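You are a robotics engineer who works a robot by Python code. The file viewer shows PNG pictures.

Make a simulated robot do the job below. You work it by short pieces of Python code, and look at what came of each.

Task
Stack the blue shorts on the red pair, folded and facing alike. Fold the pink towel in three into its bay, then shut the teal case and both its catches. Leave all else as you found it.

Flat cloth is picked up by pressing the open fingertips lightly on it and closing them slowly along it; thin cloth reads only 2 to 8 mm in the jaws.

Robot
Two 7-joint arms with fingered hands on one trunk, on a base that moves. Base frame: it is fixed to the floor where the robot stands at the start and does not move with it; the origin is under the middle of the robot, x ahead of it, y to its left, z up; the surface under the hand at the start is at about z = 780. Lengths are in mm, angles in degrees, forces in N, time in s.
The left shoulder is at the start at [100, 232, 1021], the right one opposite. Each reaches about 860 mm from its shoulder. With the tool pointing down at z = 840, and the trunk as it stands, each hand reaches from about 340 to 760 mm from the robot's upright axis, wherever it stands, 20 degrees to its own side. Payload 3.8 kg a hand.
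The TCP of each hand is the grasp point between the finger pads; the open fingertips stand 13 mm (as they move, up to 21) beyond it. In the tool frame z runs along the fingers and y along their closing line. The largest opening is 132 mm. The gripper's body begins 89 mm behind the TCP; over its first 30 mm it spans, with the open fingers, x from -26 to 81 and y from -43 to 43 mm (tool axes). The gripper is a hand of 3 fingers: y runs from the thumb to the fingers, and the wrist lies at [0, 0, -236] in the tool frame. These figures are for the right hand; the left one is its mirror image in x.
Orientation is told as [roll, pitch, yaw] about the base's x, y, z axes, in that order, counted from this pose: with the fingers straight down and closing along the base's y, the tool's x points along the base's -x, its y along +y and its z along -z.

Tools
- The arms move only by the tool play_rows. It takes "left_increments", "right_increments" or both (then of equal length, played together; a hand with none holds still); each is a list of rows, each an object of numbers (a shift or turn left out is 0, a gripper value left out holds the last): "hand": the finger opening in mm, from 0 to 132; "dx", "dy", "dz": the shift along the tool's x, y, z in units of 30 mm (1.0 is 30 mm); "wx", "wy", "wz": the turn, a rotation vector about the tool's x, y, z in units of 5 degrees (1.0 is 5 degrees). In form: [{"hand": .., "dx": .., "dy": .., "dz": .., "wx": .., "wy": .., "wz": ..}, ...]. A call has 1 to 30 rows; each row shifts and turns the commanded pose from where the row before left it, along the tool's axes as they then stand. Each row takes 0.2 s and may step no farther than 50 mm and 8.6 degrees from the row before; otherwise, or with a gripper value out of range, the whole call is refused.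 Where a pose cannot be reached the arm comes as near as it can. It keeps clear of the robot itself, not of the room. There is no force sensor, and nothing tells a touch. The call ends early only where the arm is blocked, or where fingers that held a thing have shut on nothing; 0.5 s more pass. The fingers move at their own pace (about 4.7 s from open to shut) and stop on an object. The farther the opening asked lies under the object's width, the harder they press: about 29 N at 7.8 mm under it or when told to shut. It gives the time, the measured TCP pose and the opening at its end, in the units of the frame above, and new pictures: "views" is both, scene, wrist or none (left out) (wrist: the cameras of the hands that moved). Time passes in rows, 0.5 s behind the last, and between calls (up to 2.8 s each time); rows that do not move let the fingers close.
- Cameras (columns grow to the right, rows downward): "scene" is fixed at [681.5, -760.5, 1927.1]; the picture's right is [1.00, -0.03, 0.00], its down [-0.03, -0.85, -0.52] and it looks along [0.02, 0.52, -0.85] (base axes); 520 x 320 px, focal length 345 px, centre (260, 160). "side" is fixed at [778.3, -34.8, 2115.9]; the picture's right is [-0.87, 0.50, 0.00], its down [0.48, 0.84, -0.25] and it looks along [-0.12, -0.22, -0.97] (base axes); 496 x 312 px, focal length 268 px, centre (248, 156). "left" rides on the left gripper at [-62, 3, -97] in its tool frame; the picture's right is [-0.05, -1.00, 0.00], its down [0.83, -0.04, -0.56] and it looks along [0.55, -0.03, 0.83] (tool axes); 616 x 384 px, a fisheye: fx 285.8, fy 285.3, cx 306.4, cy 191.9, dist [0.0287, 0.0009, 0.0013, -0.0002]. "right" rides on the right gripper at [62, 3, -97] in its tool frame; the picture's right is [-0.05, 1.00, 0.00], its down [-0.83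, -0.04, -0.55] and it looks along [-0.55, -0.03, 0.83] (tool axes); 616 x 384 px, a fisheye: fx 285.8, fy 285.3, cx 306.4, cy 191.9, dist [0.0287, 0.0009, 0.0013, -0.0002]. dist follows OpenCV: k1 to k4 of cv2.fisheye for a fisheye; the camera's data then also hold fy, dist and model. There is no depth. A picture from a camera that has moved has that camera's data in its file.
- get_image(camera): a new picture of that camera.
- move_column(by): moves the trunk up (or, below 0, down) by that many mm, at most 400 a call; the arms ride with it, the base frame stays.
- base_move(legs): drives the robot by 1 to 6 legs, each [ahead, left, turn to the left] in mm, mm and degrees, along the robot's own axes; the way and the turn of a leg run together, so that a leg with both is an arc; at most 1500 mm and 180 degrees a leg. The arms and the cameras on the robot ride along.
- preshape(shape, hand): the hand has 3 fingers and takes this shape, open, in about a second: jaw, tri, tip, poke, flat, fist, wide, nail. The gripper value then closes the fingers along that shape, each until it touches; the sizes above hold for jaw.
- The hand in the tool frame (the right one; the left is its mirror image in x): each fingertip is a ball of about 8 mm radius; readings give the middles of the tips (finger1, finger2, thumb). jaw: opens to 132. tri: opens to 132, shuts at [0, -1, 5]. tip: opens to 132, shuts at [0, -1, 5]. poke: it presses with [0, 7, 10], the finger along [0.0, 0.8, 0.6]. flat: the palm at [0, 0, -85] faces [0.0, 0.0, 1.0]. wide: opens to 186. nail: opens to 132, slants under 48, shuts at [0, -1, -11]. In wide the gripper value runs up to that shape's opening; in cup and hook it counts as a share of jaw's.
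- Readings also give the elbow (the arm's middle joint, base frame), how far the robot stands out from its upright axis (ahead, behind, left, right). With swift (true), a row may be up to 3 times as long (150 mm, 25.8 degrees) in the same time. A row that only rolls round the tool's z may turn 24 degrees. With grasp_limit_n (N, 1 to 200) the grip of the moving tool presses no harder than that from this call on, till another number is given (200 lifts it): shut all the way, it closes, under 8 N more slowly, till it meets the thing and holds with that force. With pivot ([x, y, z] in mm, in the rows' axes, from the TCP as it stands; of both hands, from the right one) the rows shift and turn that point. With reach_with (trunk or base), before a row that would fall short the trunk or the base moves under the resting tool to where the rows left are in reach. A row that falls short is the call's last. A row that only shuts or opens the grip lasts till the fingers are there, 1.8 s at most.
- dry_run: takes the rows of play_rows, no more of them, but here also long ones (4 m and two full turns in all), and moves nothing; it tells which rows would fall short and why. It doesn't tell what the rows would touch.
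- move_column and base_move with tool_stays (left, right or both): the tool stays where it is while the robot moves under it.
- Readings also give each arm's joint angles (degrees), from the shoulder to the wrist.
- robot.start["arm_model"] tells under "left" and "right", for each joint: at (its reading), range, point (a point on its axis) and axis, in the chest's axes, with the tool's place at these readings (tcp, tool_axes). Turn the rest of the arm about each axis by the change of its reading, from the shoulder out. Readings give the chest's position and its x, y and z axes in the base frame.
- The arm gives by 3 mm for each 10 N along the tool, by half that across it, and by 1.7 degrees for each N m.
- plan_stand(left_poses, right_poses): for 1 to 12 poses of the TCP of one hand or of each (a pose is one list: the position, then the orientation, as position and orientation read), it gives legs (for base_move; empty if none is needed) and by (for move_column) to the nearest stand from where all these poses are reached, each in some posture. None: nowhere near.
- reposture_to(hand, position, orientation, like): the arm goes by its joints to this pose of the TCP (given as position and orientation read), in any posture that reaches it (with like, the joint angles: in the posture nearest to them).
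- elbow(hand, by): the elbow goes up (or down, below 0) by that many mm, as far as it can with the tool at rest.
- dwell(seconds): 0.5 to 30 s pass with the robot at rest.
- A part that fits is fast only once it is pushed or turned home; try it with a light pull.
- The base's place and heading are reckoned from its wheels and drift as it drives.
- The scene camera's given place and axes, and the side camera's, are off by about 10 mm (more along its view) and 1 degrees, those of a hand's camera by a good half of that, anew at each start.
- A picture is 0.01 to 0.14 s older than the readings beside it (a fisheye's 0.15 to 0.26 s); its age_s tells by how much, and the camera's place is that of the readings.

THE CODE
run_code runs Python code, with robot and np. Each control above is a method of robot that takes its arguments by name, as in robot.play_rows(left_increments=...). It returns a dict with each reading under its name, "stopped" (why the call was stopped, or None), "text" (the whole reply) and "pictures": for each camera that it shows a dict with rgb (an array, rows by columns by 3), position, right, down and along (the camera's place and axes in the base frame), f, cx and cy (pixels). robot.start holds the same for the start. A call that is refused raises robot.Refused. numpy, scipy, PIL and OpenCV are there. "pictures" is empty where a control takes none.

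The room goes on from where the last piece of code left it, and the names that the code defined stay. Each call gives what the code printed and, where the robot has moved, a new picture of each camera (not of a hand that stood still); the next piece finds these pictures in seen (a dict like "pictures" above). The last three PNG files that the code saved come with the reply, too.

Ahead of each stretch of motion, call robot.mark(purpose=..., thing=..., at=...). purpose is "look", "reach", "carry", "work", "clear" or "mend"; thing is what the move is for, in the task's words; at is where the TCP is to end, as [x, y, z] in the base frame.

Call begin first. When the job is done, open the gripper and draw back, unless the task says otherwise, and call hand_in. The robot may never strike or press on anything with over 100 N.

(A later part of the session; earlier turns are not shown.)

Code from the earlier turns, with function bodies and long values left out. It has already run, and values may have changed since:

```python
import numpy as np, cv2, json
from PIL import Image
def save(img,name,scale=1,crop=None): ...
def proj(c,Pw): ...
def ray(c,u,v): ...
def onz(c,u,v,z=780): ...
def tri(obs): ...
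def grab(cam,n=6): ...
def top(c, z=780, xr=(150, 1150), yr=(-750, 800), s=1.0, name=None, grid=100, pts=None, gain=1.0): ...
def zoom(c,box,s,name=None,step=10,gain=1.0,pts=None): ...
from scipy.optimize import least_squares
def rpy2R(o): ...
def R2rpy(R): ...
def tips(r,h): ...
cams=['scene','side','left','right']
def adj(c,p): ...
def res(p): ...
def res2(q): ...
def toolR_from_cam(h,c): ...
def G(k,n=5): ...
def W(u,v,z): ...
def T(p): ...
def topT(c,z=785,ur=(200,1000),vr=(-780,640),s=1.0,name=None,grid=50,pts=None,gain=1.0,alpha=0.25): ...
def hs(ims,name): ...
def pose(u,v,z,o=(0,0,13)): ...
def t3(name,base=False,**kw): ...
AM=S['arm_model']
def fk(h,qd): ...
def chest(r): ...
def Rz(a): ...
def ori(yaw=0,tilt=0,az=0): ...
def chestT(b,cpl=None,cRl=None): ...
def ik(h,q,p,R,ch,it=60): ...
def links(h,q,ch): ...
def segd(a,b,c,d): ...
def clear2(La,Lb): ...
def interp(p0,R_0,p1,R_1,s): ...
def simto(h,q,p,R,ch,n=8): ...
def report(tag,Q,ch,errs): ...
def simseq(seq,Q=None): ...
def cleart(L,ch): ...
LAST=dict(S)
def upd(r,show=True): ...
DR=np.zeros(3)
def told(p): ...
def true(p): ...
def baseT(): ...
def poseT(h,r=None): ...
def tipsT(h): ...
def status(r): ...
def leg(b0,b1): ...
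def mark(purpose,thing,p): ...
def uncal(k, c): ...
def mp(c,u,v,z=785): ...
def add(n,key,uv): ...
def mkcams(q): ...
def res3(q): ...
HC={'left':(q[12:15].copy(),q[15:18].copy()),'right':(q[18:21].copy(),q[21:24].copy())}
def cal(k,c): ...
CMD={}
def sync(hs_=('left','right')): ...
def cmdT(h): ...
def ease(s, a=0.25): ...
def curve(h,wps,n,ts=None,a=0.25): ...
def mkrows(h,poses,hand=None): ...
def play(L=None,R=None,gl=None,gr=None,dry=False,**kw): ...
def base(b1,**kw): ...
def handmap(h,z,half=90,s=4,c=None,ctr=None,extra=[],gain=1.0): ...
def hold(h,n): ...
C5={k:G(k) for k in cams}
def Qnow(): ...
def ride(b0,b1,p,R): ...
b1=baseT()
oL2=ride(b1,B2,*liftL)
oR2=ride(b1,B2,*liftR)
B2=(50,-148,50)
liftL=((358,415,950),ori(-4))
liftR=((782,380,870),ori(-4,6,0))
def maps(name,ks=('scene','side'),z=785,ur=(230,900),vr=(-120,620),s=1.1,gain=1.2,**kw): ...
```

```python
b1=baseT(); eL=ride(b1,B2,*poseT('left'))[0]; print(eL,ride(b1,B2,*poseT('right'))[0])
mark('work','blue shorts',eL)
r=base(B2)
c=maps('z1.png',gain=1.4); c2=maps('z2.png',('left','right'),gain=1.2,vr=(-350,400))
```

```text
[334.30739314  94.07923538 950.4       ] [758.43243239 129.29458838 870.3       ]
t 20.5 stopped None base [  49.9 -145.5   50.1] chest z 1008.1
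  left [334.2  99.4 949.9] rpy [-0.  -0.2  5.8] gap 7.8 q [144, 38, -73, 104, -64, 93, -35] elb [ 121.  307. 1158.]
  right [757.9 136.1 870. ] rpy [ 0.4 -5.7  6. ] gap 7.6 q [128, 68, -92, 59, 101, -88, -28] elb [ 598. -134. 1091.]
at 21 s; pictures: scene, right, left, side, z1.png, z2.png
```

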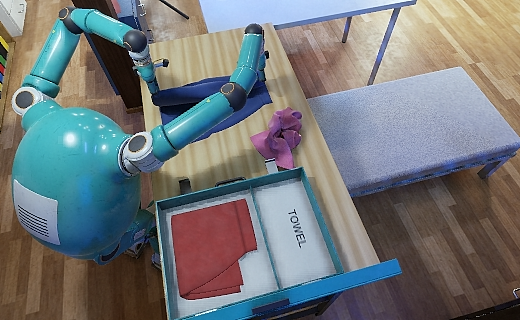

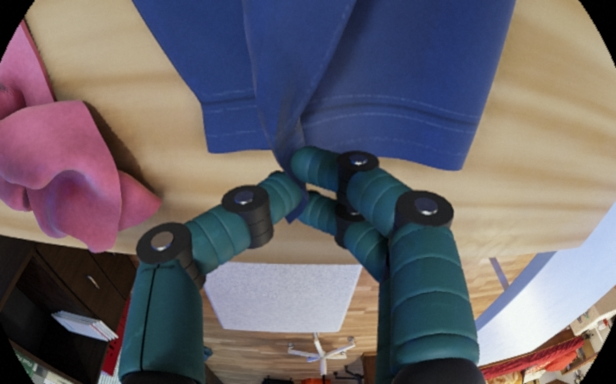

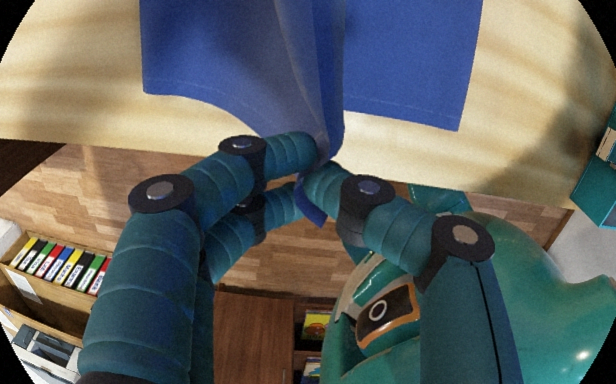

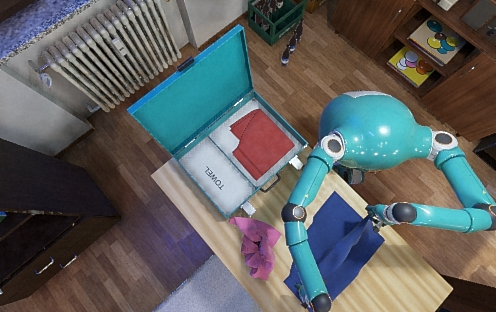

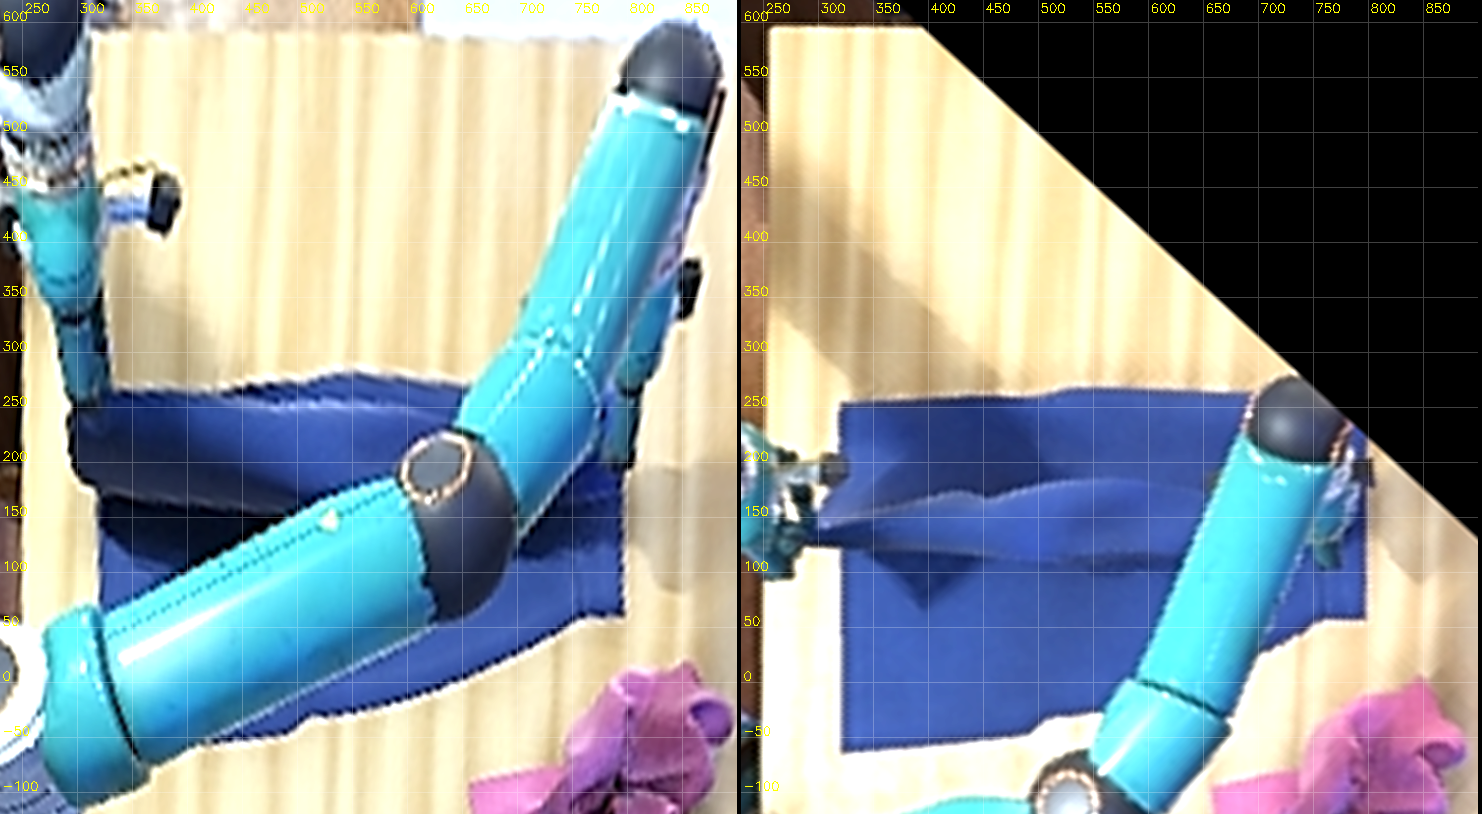

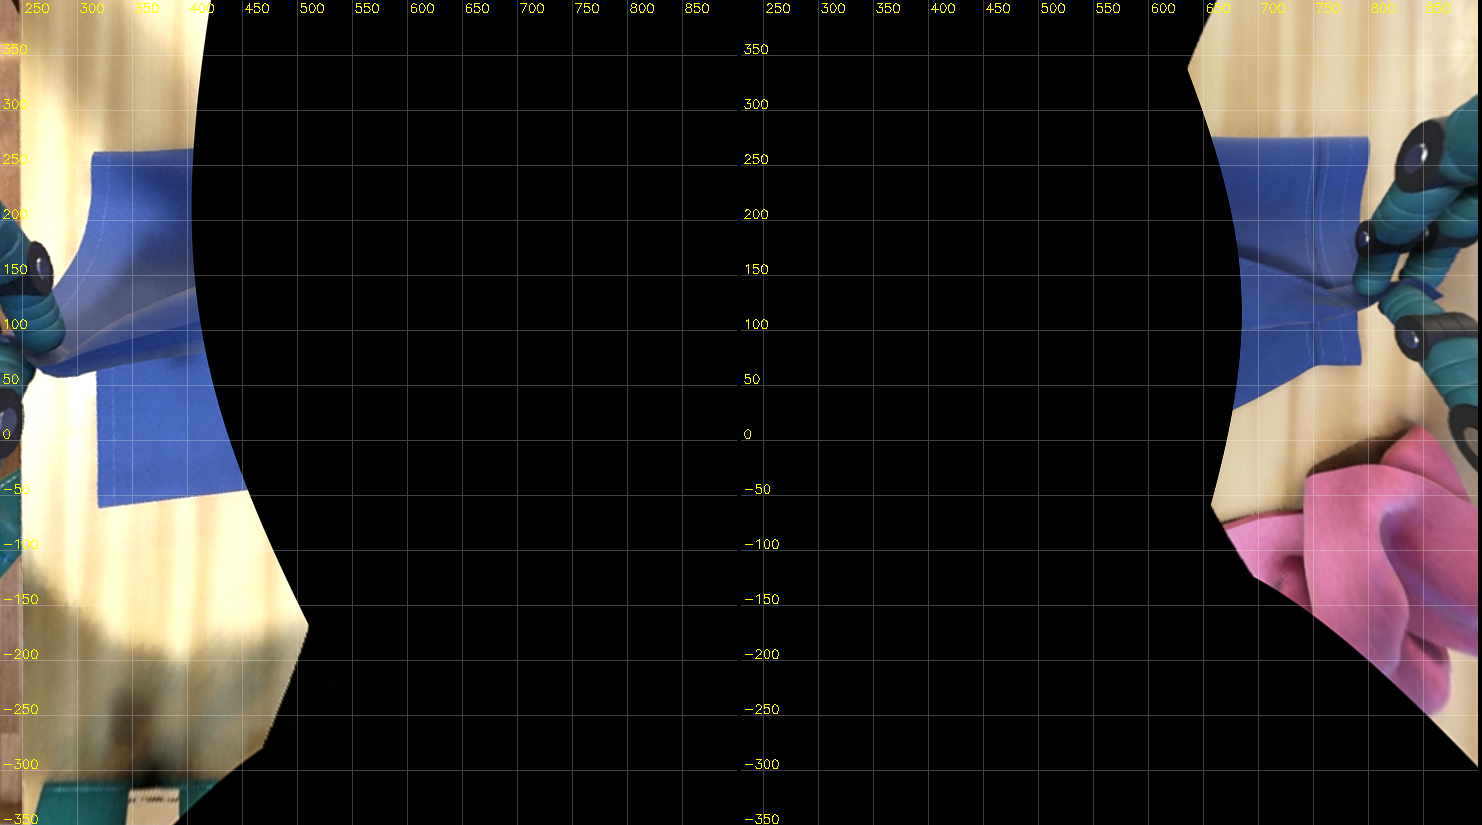

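```python
def fixdrift(pairs,wrot=0.5):
    """pairs: (seen uv in hand map, true uv)"""
    A=np.array([told([a[0],a[1],0])[:2] for a,b in pairs]); B=np.array([b for a,b in pairs],float); d0=DR.copy()
    f=lambda d: np.r_[((B@Rz(d[2])[:2,:2].T+d[:2]-A)/2).ravel(),(d[2]-d0[2])/wrot]
    s=least_squares(f,d0); DR[:]=s.x; print('DR',DR.round(2),'res',(f(s.x)[:-1]*2).round(1))
fixdrift([((319,-62),(321,-64)),((792,67),(797,58)),((268,-310),(268,-316))])
dL=((346,-18,804),ori(0,6,90)); dR=((775,92,802),ori(0,12,90))
mark('work','blue shorts',dL[0])
r=play(curve('left',[((342,25,880),ori(3,3,90)),dL],13),curve('right',[((770,106,835),ori(3,8,80)),dR],13))
c=maps('z1.png',gain=1.4,vr=(-200,350),s=1.2)
```

```text
DR [-5.8  -0.84  0.13] res [-0.7  2.5  1.3 -0.5 -0.6 -2. ]
t 24.4 stopped None base [  51.8 -148.1   49.7] chest z 1008.5
  left [345.7 -18.4 804.5] rpy [5.7 0.  0.1] gap 7.8 q [141, 14, -84, 106, -79, 81, -20] elb [ 218.  220. 1105.]
  right [774.9  92.5 802.3] rpy [12.  -0.1  0.2] gap 7.6 q [116, 79, -87, 68, 108, -73, -28] elb [ 617. -210. 1058.]
   left meas-cmd [-0.3 -0.4  0.5] tips [[-12.3, 7.4, 2.9], [12.3, 6.9, 3.3], [0.4, -5.4, 0.4]]
   right meas-cmd [-0.1  0.5  0.3] tips [[12.1, 6.1, 3.1], [-11.8, 5.9, 3.4], [0.7, -5.5, -0.8]]
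at 24 s; pictures: scene, right, left, side, z1.png
```

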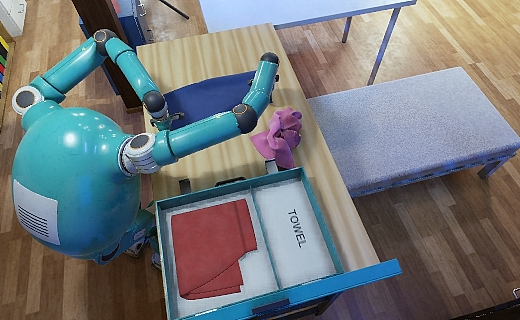

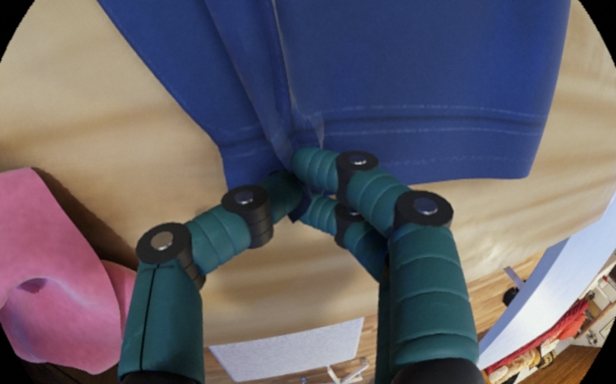

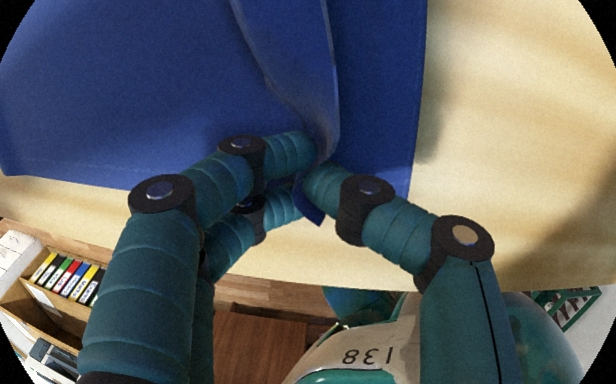

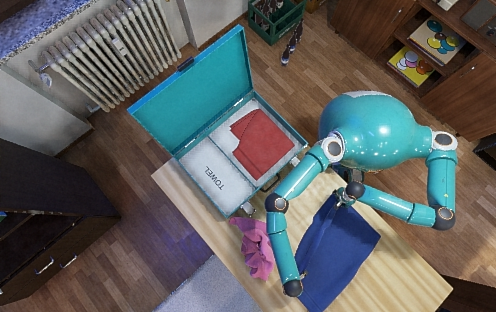

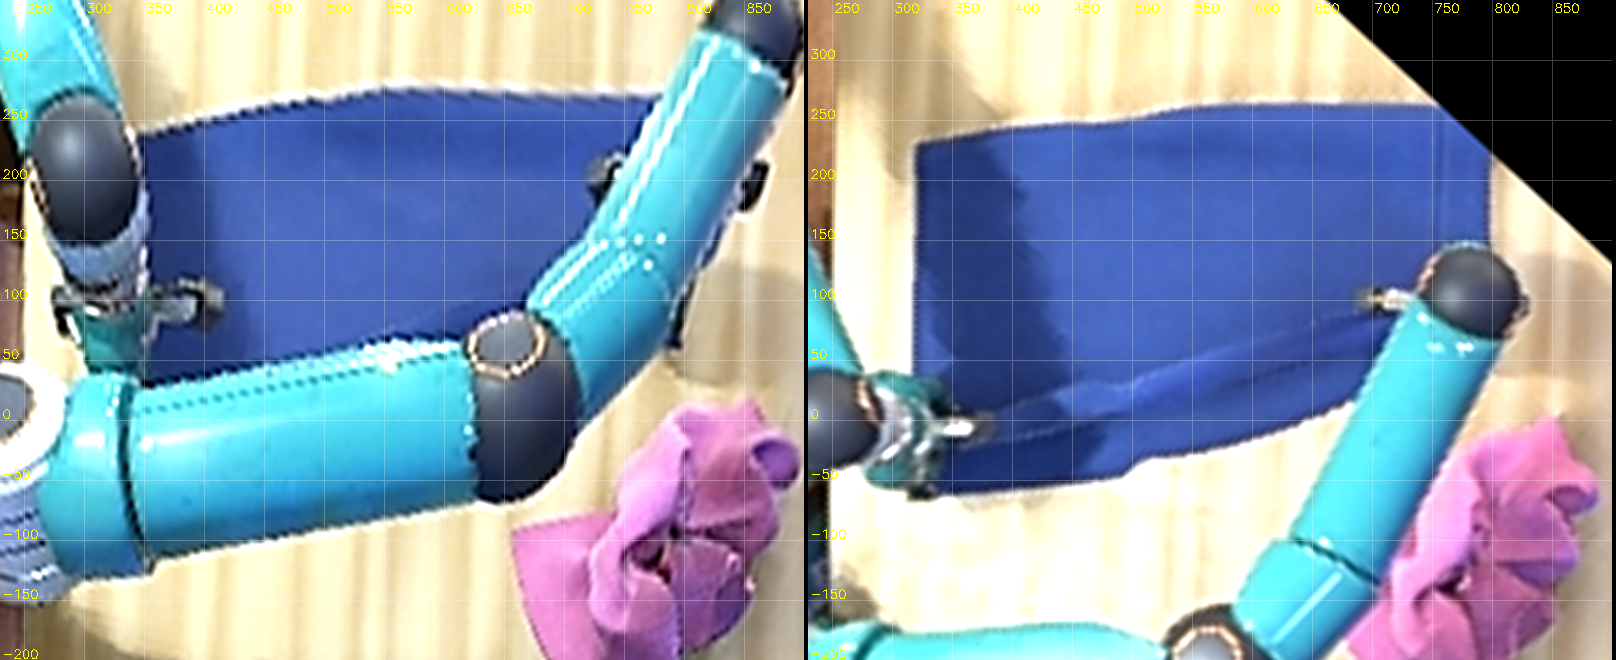

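```python
mark('clear','blue shorts',(350,-45,880))
Lp=curve('left',[((346,-26,804),ori(0,4,90))],3); Rp=curve('right',[((775,84,802),ori(0,8,90))],3)
def line(a,b,n): return [interp(a[0],a[1],b[0],b[1],(i+1)/n) for i in range(n)]
L1=((346,-56,807),ori(0,0,90)); R1=((775,54,805),ori(0,3,90))
Lp+=line(Lp[-1],L1,9); Rp+=line(Rp[-1],R1,9)
Lp+=line(L1,((349,-58,835),ori(0)),2)+line(((349,-58,835),ori(0)),((365,-40,890),ori(0)),3)
Rp+=line(R1,((773,52,835),ori(0,3,90)),2)+line(((773,52,835),ori(0,3,90)),((760,50,895),ori(0,3,0)),3)
g=[None]*3+[56]+[None]*13
r=play(Lp,Rp,g,g)
c=maps('z1.png',gain=1.4,vr=(-200,350),s=1.2)
```

```text
t 28.3 stopped None base [  51.8 -148.1   49.7] chest z 1008.9
  left [364.9 -40.  890.9] rpy [ 0.2 -0.2  0.1] gap 56.6 q [145, 15, -74, 98, -70, 87, -26] elb [ 211.  216. 1133.]
  right [760.   50.  895.4] rpy [ 0.2 -2.9  0.2] gap 56.6 q [128, 81, -88, 71, 102, -93, -23] elb [ 609. -214. 1100.]
   left meas-cmd [-0.1  0.   0.9] tips [[-12.1, 36.4, 4.8], [11.8, 36.3, 5.2], [0.6, -37.3, 4.5]]
   right meas-cmd [-0.   0.   0.4] tips [[12.1, 36.3, 4.9], [-12.3, 36.1, 4.4], [-0.2, -36.8, 4.5]]
at 28 s; pictures: scene, right, left, side, z1.png
```

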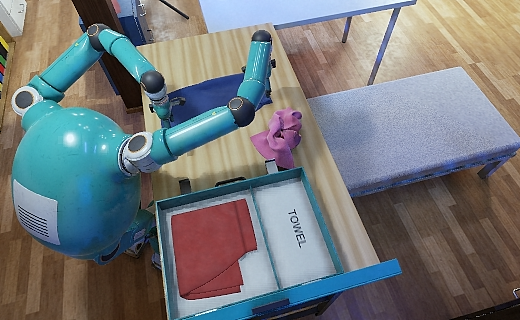

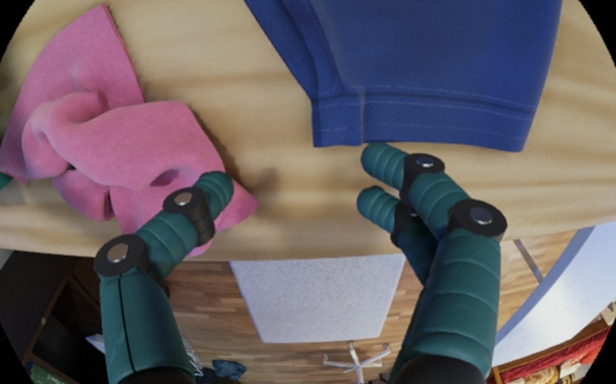

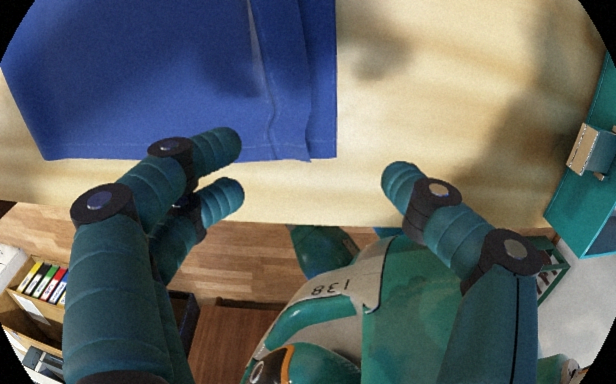

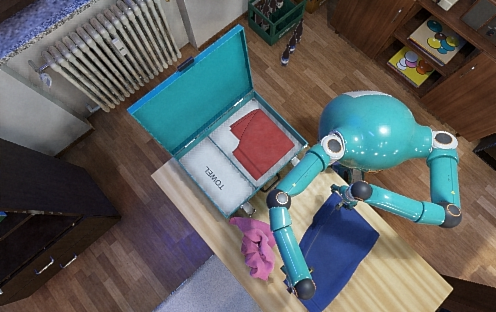

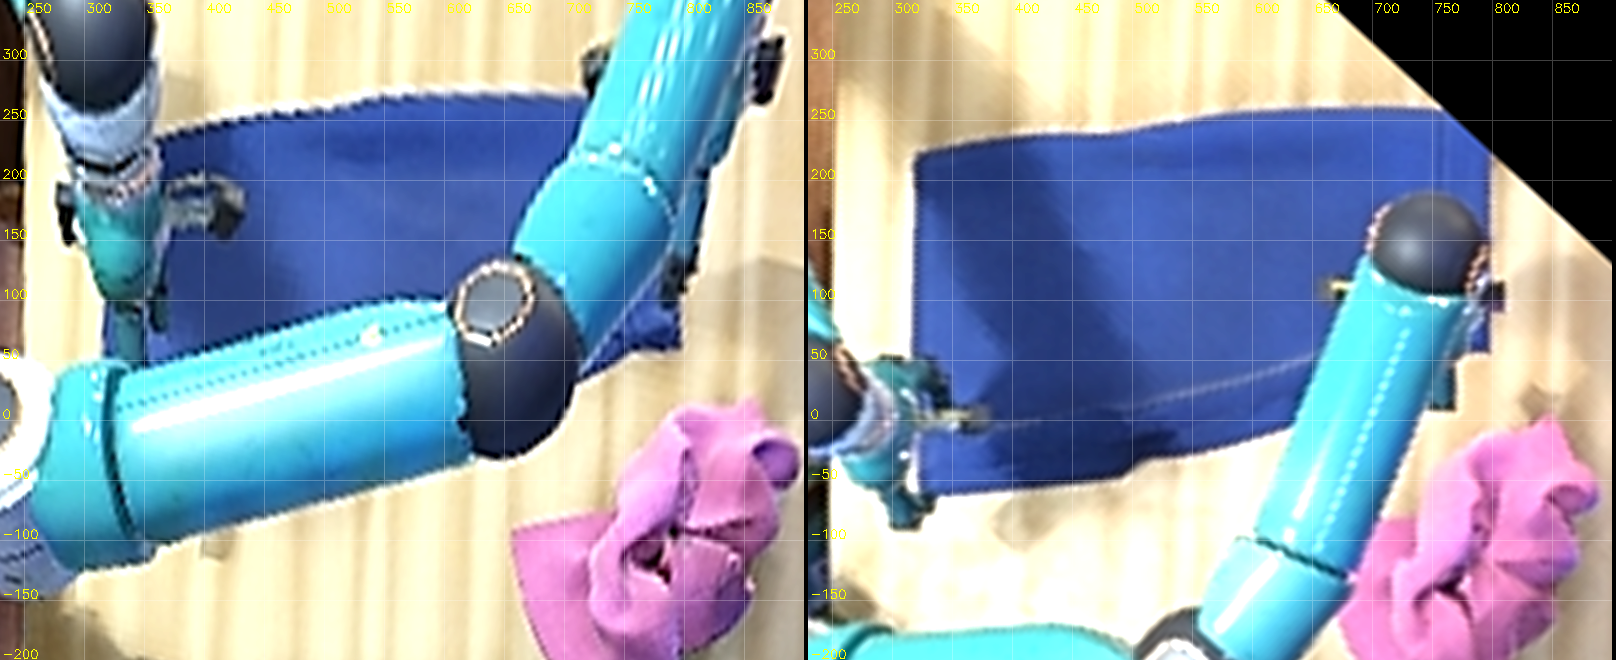

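```python
C6={k:G(k,8) for k in cams}
def enh(a,lo=1,hi=99):
    g=a.astype(np.float32); m=(g[...,2]>g[...,0]*1.3); v=g[...,2][m]; l,h=np.percentile(v,[lo,hi]); return np.clip((g-l*0.5)*255/(h-l*0.5)*0.9,0,255).astype(np.uint8)
hs([enh(zoom(C6['left'],(190,0,370,180),5,step=0)),enh(zoom(C6['right'],(230,0,410,180),5,step=0))],'z1.png')
hs([enh(topT(C6['left'],z=789,ur=(290,450),vr=(-100,100),s=4,grid=20)),enh(topT(C6['right'],z=789,ur=(660,830),vr=(-20,180),s=4,grid=20))],'z2.png')
Image.fromarray(enh(topT(C6['side'],z=789,ur=(290,830),vr=(-100,300),s=2.5,grid=50,alpha=0.1))).save('z3.png')
```

```text
at 28 s; pictures: z1.png, z2.png, z3.png
```

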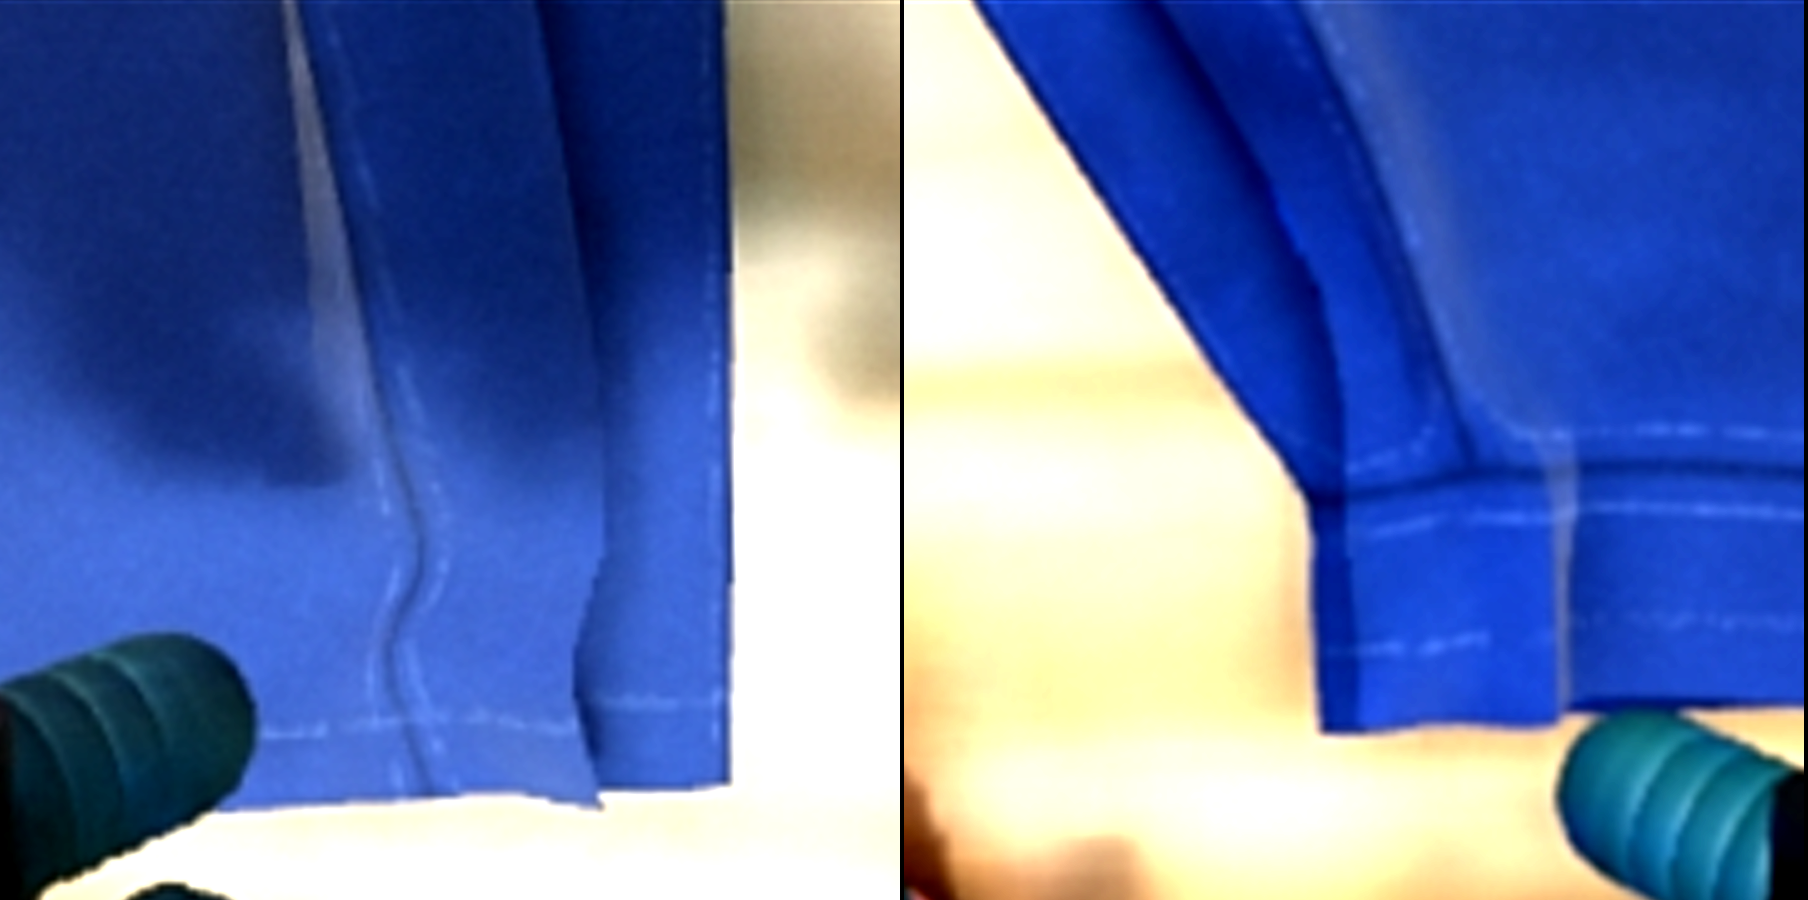

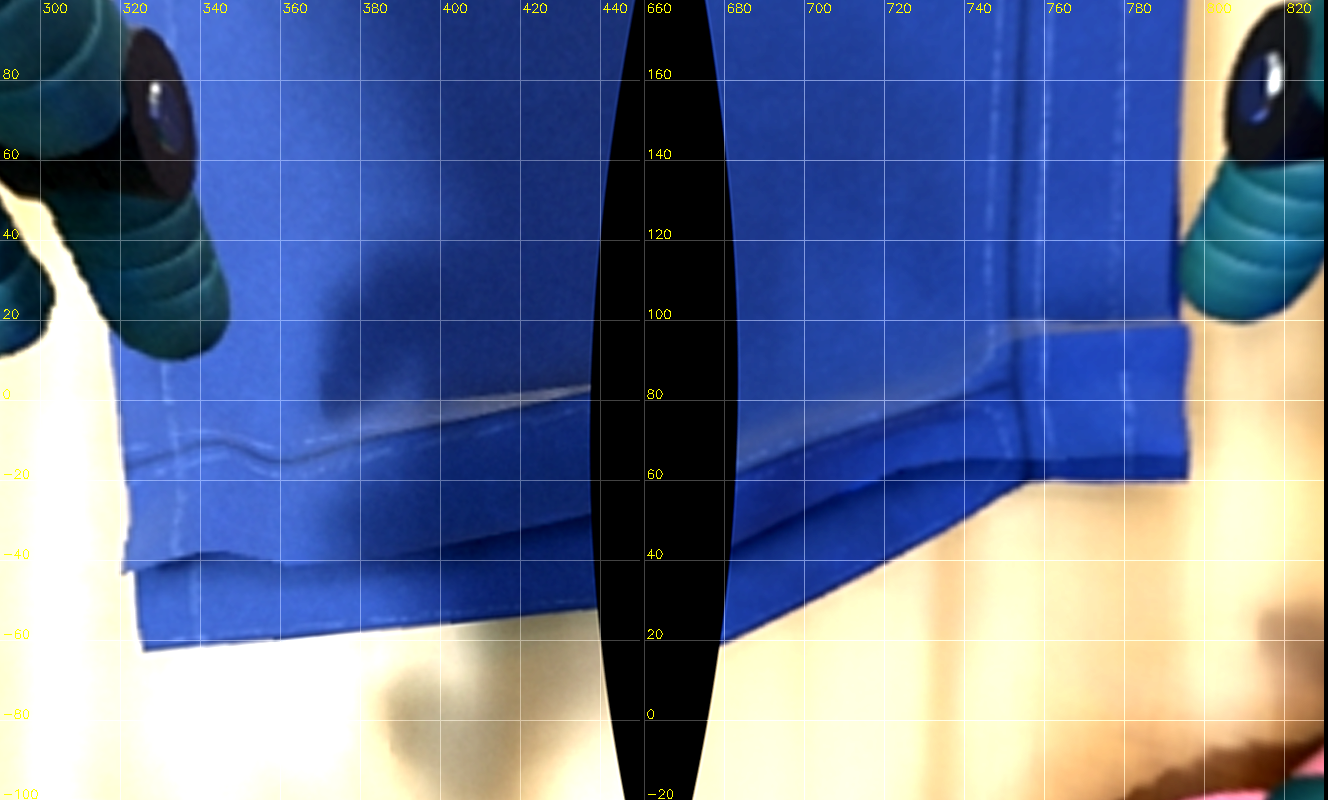

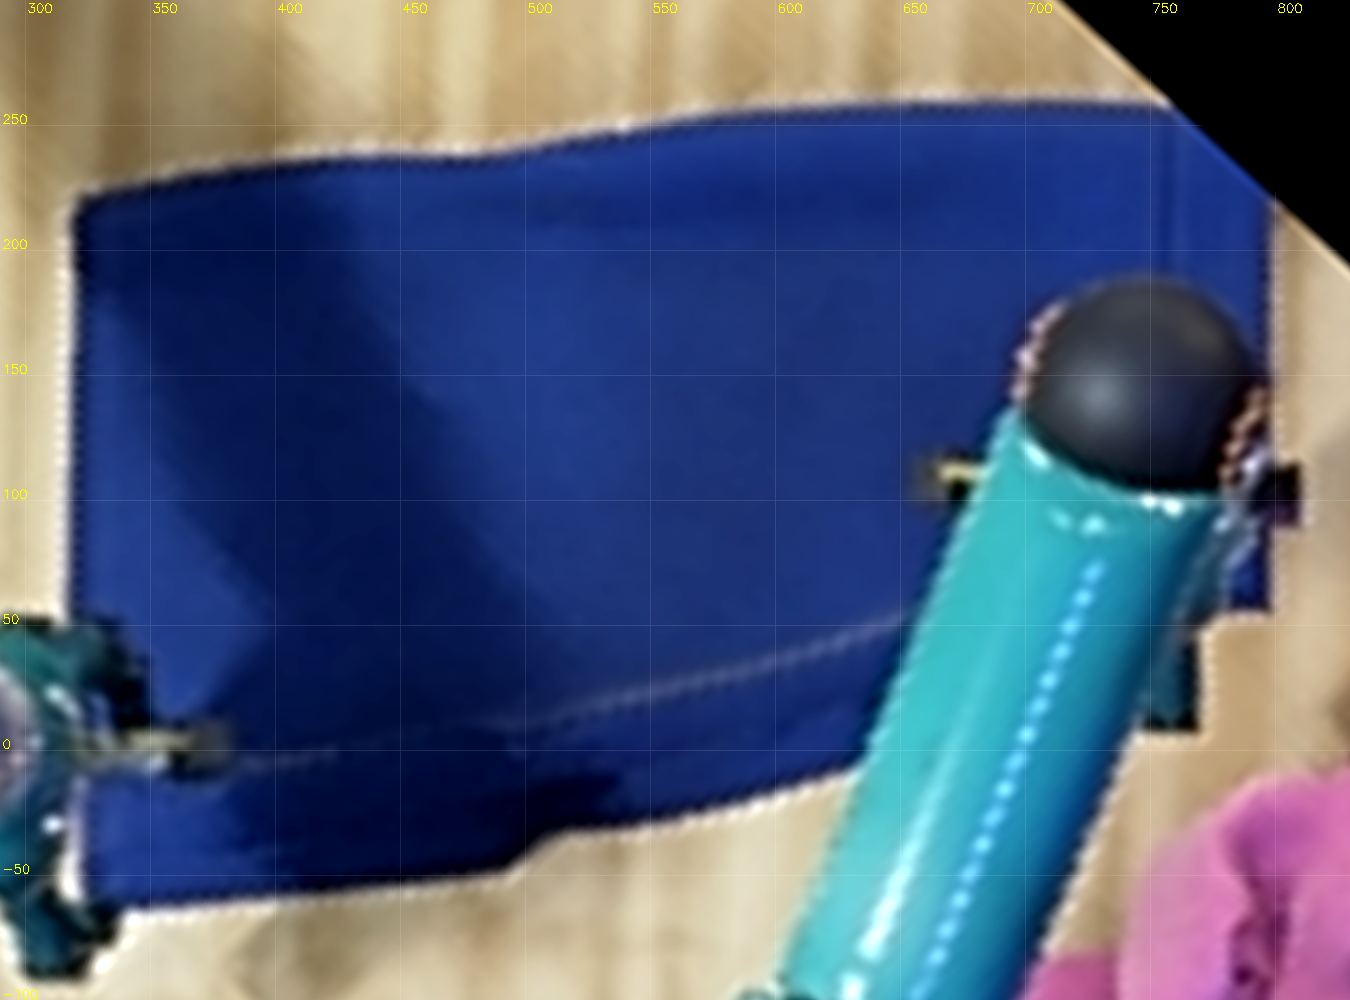

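```python
# finger geometry in the tool frame (right hand, shut)
c=C5['right']; R=toolR_from_cam('right',c); cam_t=np.array([62,3,-97.])+HC['right'][0]
for nm,uv,x in [('thumb mid',(158,243),10),('thumb dist',(244,199),9),('f mid',(428,206),22),('f dist',(360,160),21)]:
    d=R.T@ray(c,*uv); print(nm,(cam_t+d*(x-cam_t[0])/d[0]).round(0))
HINGE=np.array([-715.,853.]); LIDA=99.2
def boxd(P,lo,hi): return np.linalg.norm(np.maximum(np.maximum(lo-P,P-hi),0),axis=-1)
def lidd(P,ang=None):
    a=np.radians(LIDA if ang is None else ang); d=P[...,1:]-HINGE
    s=d[...,0]*np.cos(a)+d[...,1]*np.sin(a); n=-d[...,0]*np.sin(a)+d[...,1]*np.cos(a)
    return boxd(np.stack([P[...,0],s,n],-1),np.array([268,0,0]),np.array([798,398,28]))
def clearlid(L,ang=None):
    t=np.linspace(0,1,15)[:,None]; return [round(float(lidd(a+(b-a)*t,ang).min()-r)) for a,b,r in L]
def report(tag,Q,ch,errs,ang=None):
    L={h:links(h,Q[h],ch) for h in Q}
    print(tag,'arms %.0f'%clear2(L['left'],L['right']),'torso %.0f %.0f'%(cleart(L['left'],ch),cleart(L['right'],ch)),'lid L',min(clearlid(L['left'],ang)),'R',clearlid(L['right'],ang))
    for h in Q: print('   ',h,'err',np.round(errs[h],1),'q',Q[h].round(0).astype(int).tolist(),'elbow',L[h][0][1].round(0).tolist())
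b2=baseT()
for B3 in [(45,-330,-20),(45,-400,-10)]:
  print('=====',B3)
  hiL=((500,-381,1140),ori(-90,30,-20)); hiR=((500,-625,1140),ori(-90,30,-20))
  Q=simseq([('grip',b2,{'left':((519,232,800),ori(-90)),'right':((519,-12,800),ori(-90))}),
  ('lift',b2,{'left':ride(B3,b2,*hiL),'right':ride(B3,b2,*hiR)}),
  ('over',B3,{'left':hiL,'right':hiR}),
  ('touch',B3,{'left':((575,-381,1065),ori(-90,25,-20)),'right':((575,-625,1065),ori(-90,25,-20))}),
  ('mid',B3,{'left':((450,-381,950),ori(-90,20,0)),'right':((450,-625,950),ori(-90,20,0))}),
  ('down',B3,{'left':((320,-381,852),ori(-90,10,0)),'right':((320,-625,852),ori(-90,10,0))})],Qnow())
```

```text
thumb mid [ 10. -44. -40.]
thumb dist [  9. -18. -14.]
f mid [ 22.  41. -41.]
f dist [ 21.  26. -10.]
===== (45, -330, -20)
grip arms 74 torso 251 284 lid L 819 R [399, 406, 660, 671, 715]
    left err [0.4 1.3] q [126, 12, -74, 41, -90, 92, -172] elbow [219.0, 237.0, 1026.0]
    right err [0. 0.] q [126, 95, -93, 131, 99, -78, 112] elbow [599.0, -294.0, 1096.0]
lift arms 78 torso 343 379 lid L 817 R [456, 569, 824, 874, 891]
    left err [0. 0.] q [153, 64, -59, 108, -76, 112, -79] elbow [-23.0, 340.0, 1206.0]
    right err [0. 0.] q [156, 64, -74, 95, 99, -102, 46] elbow [542.0, -148.0, 1213.0]
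over arms 78 torso 343 379 lid L 326 R [-2, -16, 120, 107, 175]
    left err [0. 0.] q [153, 64, -59, 108, -76, 112, -79] elbow [476.0, -90.0, 1206.0]
    right err [0. 0.] q [156, 64, -74, 95, 99, -102, 46] elbow [215.0, -789.0, 1213.0]
touch arms 77 torso 368 370 lid L 312 R [-51, -44, 107, 95, 162]
    left err [0. 0.] q [139, 66, -59, 106, -84, 106, -88] elbow [505.0, -78.0, 1150.0]
    right err [0. 0.] q [148, 57, -78, 85, 95, -95, 41] elbow [264.0, -772.0, 1181.0]
mid arms 74 torso 220 302 lid L 277 R [50, -40, 74, 75, 130]
    left err [0. 0.] q [136, 58, -64, 129, -78, 106, -58] elbow [518.0, -125.0, 1134.0]
    right err [0. 0.] q [137, 78, -76, 123, 100, -84, 57] elbow [184.0, -857.0, 1135.0]
down arms 77 torso 83 191 lid L 262 R [77, -16, 57, 57, 113]
    left err [0. 0.] q [131, 42, -68, 143, -78, 95, -29] elbow [524.0, -210.0, 1095.0]
    right err [5.1 1.2] q [88, 73, -29, 144, 97, -106, 71] elbow [173.0, -885.0, 982.0]
===== (45, -400, -10)
grip arms 74 torso 251 284 lid L 819 R [399, 406, 660, 671, 715]
    left err [0.4 1.3] q [126, 12, -74, 41, -90, 92, -172] elbow [219.0, 237.0, 1026.0]
    right err [0. 0.] q [126, 95, -93, 131, 99, -78, 112] elbow [599.0, -294.0, 1096.0]
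lift arms 78 torso 344 375 lid L 817 R [455, 552, 794, 835, 857]
    left err [0. 0.] q [150, 64, -55, 108, -76, 109, -88] elbow [-25.0, 346.0, 1196.0]
    right err [0. 0.] q [159, 67, -74, 102, 102, -108, 59] elbow [541.0, -167.0, 1220.0]
over arms 78 torso 344 375 lid L 326 R [-37, -48, 120, 107, 175]
    left err [0. 0.] q [150, 64, -55, 108, -76, 109, -88] elbow [433.0, -85.0, 1196.0]
    right err [0. 0.] q [159, 67, -74, 102, 102, -108, 59] elbow [276.0, -832.0, 1220.0]
touch arms 77 torso 368 376 lid L 312 R [-55, -48, 106, 95, 162]
    left err [0. 0.] q [138, 65, -58, 104, -84, 103, -97] elbow [459.0, -79.0, 1147.0]
    right err [0. 0.] q [149, 63, -77, 95, 96, -100, 54] elbow [317.0, -822.0, 1185.0]
mid arms 74 torso 217 272 lid L 277 R [15, -48, 74, 75, 130]
    left err [0. 0.] q [135, 60, -62, 131, -79, 103, -67] elbow [473.0, -103.0, 1132.0]
    right err [0. 0.] q [140, 81, -75, 132, 101, -87, 73] elbow [258.0, -901.0, 1143.0]
down arms 73 torso 89 188 lid L 251 R [4, -48, 57, 59, 112]
    left err [13.4  3.7] q [112, 35, -50, 144, -79, 115, -34] elbow [505.0, -209.0, 991.0]
    right err [33.8  9.5] q [89, 63, -24, 144, 102, -115, 96] elbow [303.0, -895.0, 953.0]
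at 28 s; pictures: none, as the robot has not moved
```

```python
def evalseq(seq,Q0,ang=None,n=4):
    Q={h:Q0[h].copy() for h in Q0}; out=[]
    for tag,b,tg in seq:
        ch=chestT(b); e=0
        for h in tg: Q[h],ep,er=simto(h,Q[h],*tg[h],ch,n=n); e=max(e,ep+3*er)
        L={h:links(h,Q[h],ch) for h in Q}
        mar=min(np.minimum(Q[h]-np.array(AM[h]['range'])[:,0],np.array(AM[h]['range'])[:,1]-Q[h]).min() for h in Q)
        out.append((e,min(min(clearlid(L[h],ang)) for h in L),clear2(L['left'],L['right']),min(cleart(L[h],ch) for h in L),mar))
    return np.array(out),Q
Qg=simseq([('grip',b2,{'left':((519,232,800),ori(89)),'right':((519,-12,800),ori(-90))})],Qnow())
import itertools,time
t0=time.time(); resu=[]
for u0,v0,ps in itertools.product((40,-20),(-280,-210,-140),(-10,-25,-40)):
    B3=(u0,v0,ps); hiL=((500,-381,1140),ori(90,25,-25)); hiR=((500,-625,1140),ori(-90,25,-25))
    o,_=evalseq([('lift',b2,{'left':ride(B3,b2,*hiL),'right':ride(B3,b2,*hiR)}),('over',B3,{}),
    ('touch',B3,{'left':((575,-381,1065),ori(90,20,-25)),'right':((575,-625,1065),ori(-90,22,-25))}),
    ('mid',B3,{'left':((450,-381,950),ori(90,15,-25)),'right':((450,-625,950),ori(-90,15,-35))}),
    ('down',B3,{'left':((320,-381,852),ori(90,5,0)),'right':((320,-625,852),ori(-90,12,-50))})],Qg)
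    print(B3,'err',o[:,0].round(0),'lid',o[1:,1],'arms',o[:,2].min().round(0),'torso',o[:,3].min().round(0),'marg',o[:,4].round(0))
print(time.time()-t0)
```

```text
grip arms 114 torso 257 284 lid L 818 R [399, 406, 660, 671, 715]
    left err [0. 0.] q [132, 13, -91, 41, -73, 85, 4] elbow [220.0, 232.0, 1052.0]
    right err [0. 0.] q [126, 95, -93, 131, 99, -78, 112] elbow [599.0, -294.0, 1096.0]
(40, -280, -10) err [ 0.  0.  0.  0. 29.] lid [-20. -43. -32. -12.] arms 108.0 torso 109.0 marg [ 3.  3. 10. 11.  0.]
(40, -280, -25) err [0. 0. 0. 0. 0.] lid [ 27.   2. -10.  32.] arms 98.0 torso 110.0 marg [2. 2. 7. 8. 5.]
(40, -280, -40) err [ 0.  0.  0.  0. 37.] lid [77. 75. 24. 50.] arms 79.0 torso 123.0 marg [0. 0. 3. 4. 0.]
(40, -210, -10) err [ 0.  0.  0.  0. 11.] lid [22.  5. 16. 57.] arms 103.0 torso 135.0 marg [ 3.  3. 10. 11.  0.]
(40, -210, -25) err [0. 0. 0. 0. 0.] lid [68. 49. 31. 61.] arms 98.0 torso 137.0 marg [ 2.  2.  8. 10.  9.]
(40, -210, -40) err [0. 0. 0. 0. 0.] lid [108.  95.  58.  61.] arms 98.0 torso 134.0 marg [ 1.  1.  4.  6. 10.]
(40, -140, -10) err [0. 0. 0. 0. 0.] lid [74. 62. 62. 61.] arms 98.0 torso 163.0 marg [ 2.  2. 10. 11.  7.]
(40, -140, -25) err [0. 0. 0. 0. 0.] lid [108.  95.  71.  61.] arms 98.0 torso 168.0 marg [ 3.  3. 10. 12. 16.]
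(40, -140, -40) err [0. 0. 3. 0. 0.] lid [108.  96.  77.  61.] arms 98.0 torso 168.0 marg [ 2.  2.  7. 10. 16.]
(-20, -280, -10) err [0. 0. 0. 0. 0.] lid [ 14.  -4. -13.  34.] arms 98.0 torso 164.0 marg [ 6.  6. 14. 16.  4.]
(-20, -280, -25) err [0. 0. 0. 0. 0.] lid [64. 59. 13. 43.] arms 98.0 torso 164.0 marg [ 4.  4. 12. 14. 12.]
(-20, -280, -40) err [ 0.  0. 24.  0.  4.] lid [108.  96.  54.  61.] arms 96.0 torso 162.0 marg [2. 2. 6. 9. 0.]
(-20, -210, -10) err [0. 0. 0. 0. 0.] lid [56. 44. 30. 61.] arms 98.0 torso 188.0 marg [ 5.  5. 14. 16.  9.]
(-20, -210, -25) err [0. 0. 0. 0. 0.] lid [101.  95.  49.  61.] arms 98.0 torso 190.0 marg [ 5.  5. 13. 15. 19.]
(-20, -210, -40) err [  0.   0.  35. 192. 444.] lid [108.  99. 167. 281.] arms -67.0 torso 114.0 marg [3. 3. 2. 0. 0.]
(-20, -140, -10) err [  0.   0.   5. 183. 133.] lid [106.  95.  71.  61.] arms 20.0 torso 125.0 marg [5. 5. 6. 0. 0.]
(-20, -140, -25) err [0. 0. 0. 0. 0.] lid [108.  95.  77.  61.] arms 98.0 torso 218.0 marg [ 5.  5. 14. 17. 21.]
(-20, -140, -40) err [ 13.   0.  51. 141. 493.] lid [110. 106. 137. 300.] arms -46.0 torso 128.0 marg [4. 4. 6. 0. 0.]
2.123366355895996
at 28 s; pictures: none, as the robot has not moved
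```

```python
B3=(35,-140,-16)
hv={'left':((519,232,865),ori(90)),'right':((519,-12,865),ori(-90))}
seq=[('hover',b2,{'left':((519,232,865),ori(89)),'right':hv['right']})]
for s in(0.33,0.66,1): seq.append(('turn',tuple(b2+(np.array(B3)-b2)*s),hv))
seq+=[('grip',B3,{'left':((519,232,800),ori(90)),'right':((519,-12,800),ori(-90))}),
('lift1',B3,{'left':((519,232,950),ori(90,8,0)),'right':((519,-12,950),ori(-90,12,20))}),
('lift',B3,{'left':((519,200,1100),ori(90,25,0)),'right':((519,-44,1100),ori(-90,28,20))}),
('carry',B3,{'left':((530,-100,1145),ori(90,32,-10)),'right':((530,-344,1145),ori(-90,32,0))}),
('over',B3,{'left':((570,-381,1135),ori(90,32,-20)),'right':((570,-625,1135),ori(-90,32,-20))}),
('touch',B3,{'left':((575,-381,1065),ori(90,25,-20)),'right':((575,-625,1065),ori(-90,25,-20))}),
('mid',B3,{'left':((450,-381,950),ori(90,18,-15)),'right':((450,-625,950),ori(-90,18,-25))}),
('down',B3,{'left':((318,-381,858),ori(90,8,0)),'right':((318,-625,858),ori(-90,12,-40))})]
Q=simseq(seq,Qnow())
```

```text
hover arms 114 torso 261 293 lid L 818 R [394, 401, 667, 672, 722]
    left err [0. 0.] q [138, 13, -89, 37, -70, 91, 2] elbow [221.0, 221.0, 1084.0]
    right err [0. 0.] q [134, 96, -89, 129, 108, -86, 110] elbow [593.0, -302.0, 1112.0]
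turn arms 114 torso 358 307 lid L 817 R [377, 395, 667, 672, 722]
    left err [0. 0.] q [135, 53, -92, 78, -71, 86, 25] elbow [237.0, 331.0, 1112.0]
    right err [0. 0.] q [135, 63, -87, 108, 107, -85, 101] elbow [549.0, -309.0, 1120.0]
turn arms 114 torso 382 311 lid L 790 R [333, 396, 667, 672, 722]
    left err [0. 0.] q [134, 89, -96, 102, -73, 86, 34] elbow [256.0, 374.0, 1114.0]
    right err [0. 0.] q [137, 31, -85, 82, 108, -87, 86] elbow [469.0, -307.0, 1110.0]
turn arms 114 torso 339 208 lid L 737 R [347, 438, 667, 671, 722]
    left err [0. 0.] q [134, 127, -97, 116, -77, 93, 33] elbow [254.0, 369.0, 1079.0]
    right err [0.1 0. ] q [143, -3, -81, 44, 108, -91, 62] elbow [354.0, -261.0, 1088.0]
grip arms 114 torso 340 200 lid L 737 R [344, 428, 660, 671, 715]
    left err [0. 0.] q [130, 126, -106, 118, -82, 81, 33] elbow [256.0, 368.0, 1079.0]
    right err [0. 0.] q [137, -4, -85, 48, 105, -85, 64] elbow [361.0, -266.0, 1055.0]
lift1 arms 122 torso 335 248 lid L 737 R [344, 410, 673, 679, 728]
    left err [0. 0.] q [140, 129, -85, 116, -76, 103, 34] elbow [245.0, 371.0, 1076.0]
    right err [0. 0.] q [151, 7, -78, 60, 105, -87, 70] elbow [349.0, -299.0, 1147.0]
lift arms 132 torso 352 292 lid L 737 R [337, 370, 653, 668, 710]
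    left err [0. 0.] q [140, 120, -57, 112, -74, 115, 42] elbow [279.0, 358.0, 1102.0]
    right err [0. 0.] q [161, 19, -73, 69, 102, -87, 73] elbow [317.0, -351.0, 1223.0]
carry arms 123 torso 372 375 lid L 625 R [149, 156, 381, 383, 437]
    left err [0. 0.] q [150, 72, -58, 109, -80, 114, 87] elbow [443.0, 175.0, 1190.0]
    right err [0. 0.] q [156, 60, -73, 93, 101, -95, 54] elbow [253.0, -567.0, 1216.0]
over arms 114 torso 310 386 lid L 348 R [87, 93, 120, 107, 175]
    left err [0. 0.] q [150, 26, -59, 60, -104, 106, 80] elbow [437.0, -80.0, 1185.0]
    right err [0. 0.] q [149, 76, -78, 73, 90, -95, 13] elbow [207.0, -638.0, 1174.0]
touch arms 114 torso 308 384 lid L 336 R [74, 80, 107, 95, 162]
    left err [0. 0.] q [143, 26, -60, 63, -102, 105, 83] elbow [458.0, -79.0, 1148.0]
    right err [0. 0.] q [143, 76, -80, 74, 93, -93, 14] elbow [215.0, -644.0, 1153.0]
mid arms 109 torso 281 379 lid L 317 R [115, 67, 87, 77, 143]
    left err [0. 0.] q [134, 23, -61, 89, -97, 107, 109] elbow [472.0, -91.0, 1091.0]
    right err [0. 0.] q [134, 98, -82, 109, 97, -88, 25] elbow [109.0, -696.0, 1116.0]
down arms 101 torso 165 310 lid L 301 R [218, 96, 73, 62, 129]
    left err [0. 0.] q [127, 11, -64, 97, -93, 106, 129] elbow [451.0, -139.0, 1033.0]
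    right err [0. 0.] q [127, 118, -88, 133, 95, -82, 27] elbow [0.0, -698.0, 1096.0]
at 28 s; pictures: none, as the robot has not moved
```

```python
mark('reach','blue shorts',(519,-12,860))
Lp=curve('left',[((430,110,905),ori(45)),((519,230,862),ori(89.9))],15); Rp=curve('right',[((640,15,900),ori(-45)),((519,-12,862),ori(-90))],15)
r=play(Lp,Rp,50,50)
if r and not r['stopped']:
    keep={h:cmdT(h) for h in CMD}
    r=base(B3,tool_stays='both'); print(r['stopped'])
```

```text
t 31.7 stopped None base [  51.8 -148.1   49.7] chest z 1008.8
  left [517.9 229.8 861.7] rpy [ 0.2  0.  89.9] gap 48.7 q [137, 14, -88, 40, -71, 91, 5] elb [ 220.  228. 1084.]
  right [518.9 -11.5 862. ] rpy [  0.    0.  -89.9] gap 50.2 q [135, 96, -92, 130, 108, -85, 110] elb [ 595. -301. 1114.]
   left meas-cmd [-1.1 -0.2 -0.3] tips [[-12.6, 32.4, 4.3], [12.8, 32.8, 5.0], [-0.2, -33.4, 4.2]]
   right meas-cmd [-0.1  0.5  0. ] tips [[13.0, 33.6, 4.8], [-11.7, 33.7, 5.7], [-0.1, -34.5, 3.4]]
t 41.2 stopped None base [  38.2 -142.2  -15.6] chest z 1007.7
  left [515.4 234.2 862.3] rpy [ 0.1 -0.  90.4] gap 48.7 q [134, 128, -96, 117, -77, 93, 33] elb [ 250.  369. 1077.]
  right [517.5  -7.1 862.3] rpy [ -0.3  -0.2 -89.3] gap 50.2 q [144, -4, -82, 44, 109, -91, 62] elb [ 357. -257. 1087.]
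None
at 41 s; pictures: scene, right, left, side
```

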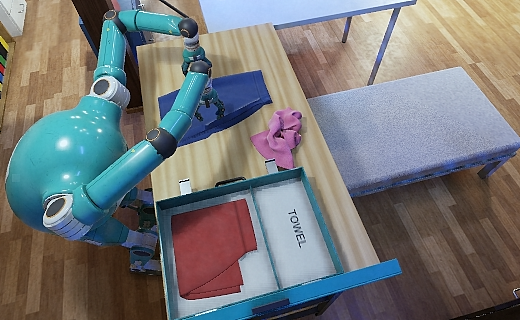

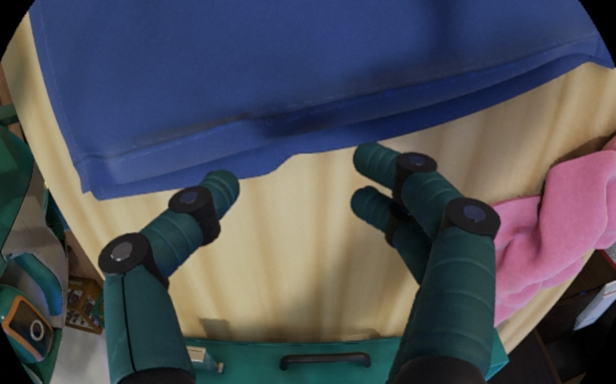

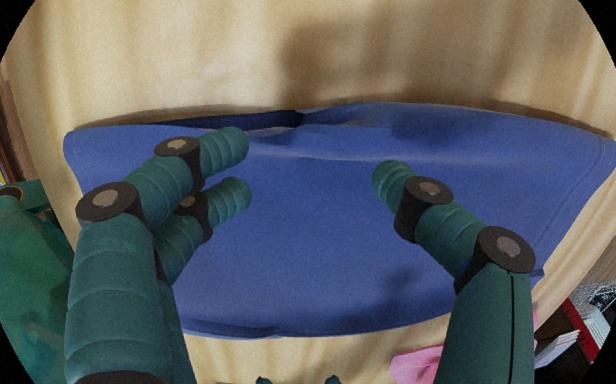

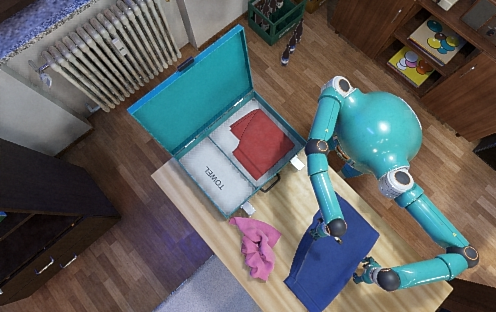

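```python
C7={k:G(k,8) for k in cams}
a=enh(topT(C7['right'],z=785,ur=(290,830),vr=(-110,80),s=3,grid=20,pts=tipsT('right'),alpha=0.12))
b=enh(topT(C7['left'],z=787,ur=(290,830),vr=(140,300),s=3,grid=20,pts=tipsT('left'),alpha=0.12))
Image.fromarray(np.vstack([b,a])).save('z1.png')
Image.fromarray(np.vstack([enh(topT(C7[k],z=785,ur=(290,830),vr=(-110,300),s=1.7,grid=50,alpha=0.12)) for k in('scene','side')])).save('z2.png')
topT(C7['right'],z=781.4,ur=(230,900),vr=(-420,0),s=2,name='z3.png')
```

```text
at 41 s; pictures: z1.png, z2.png, z3.png
```

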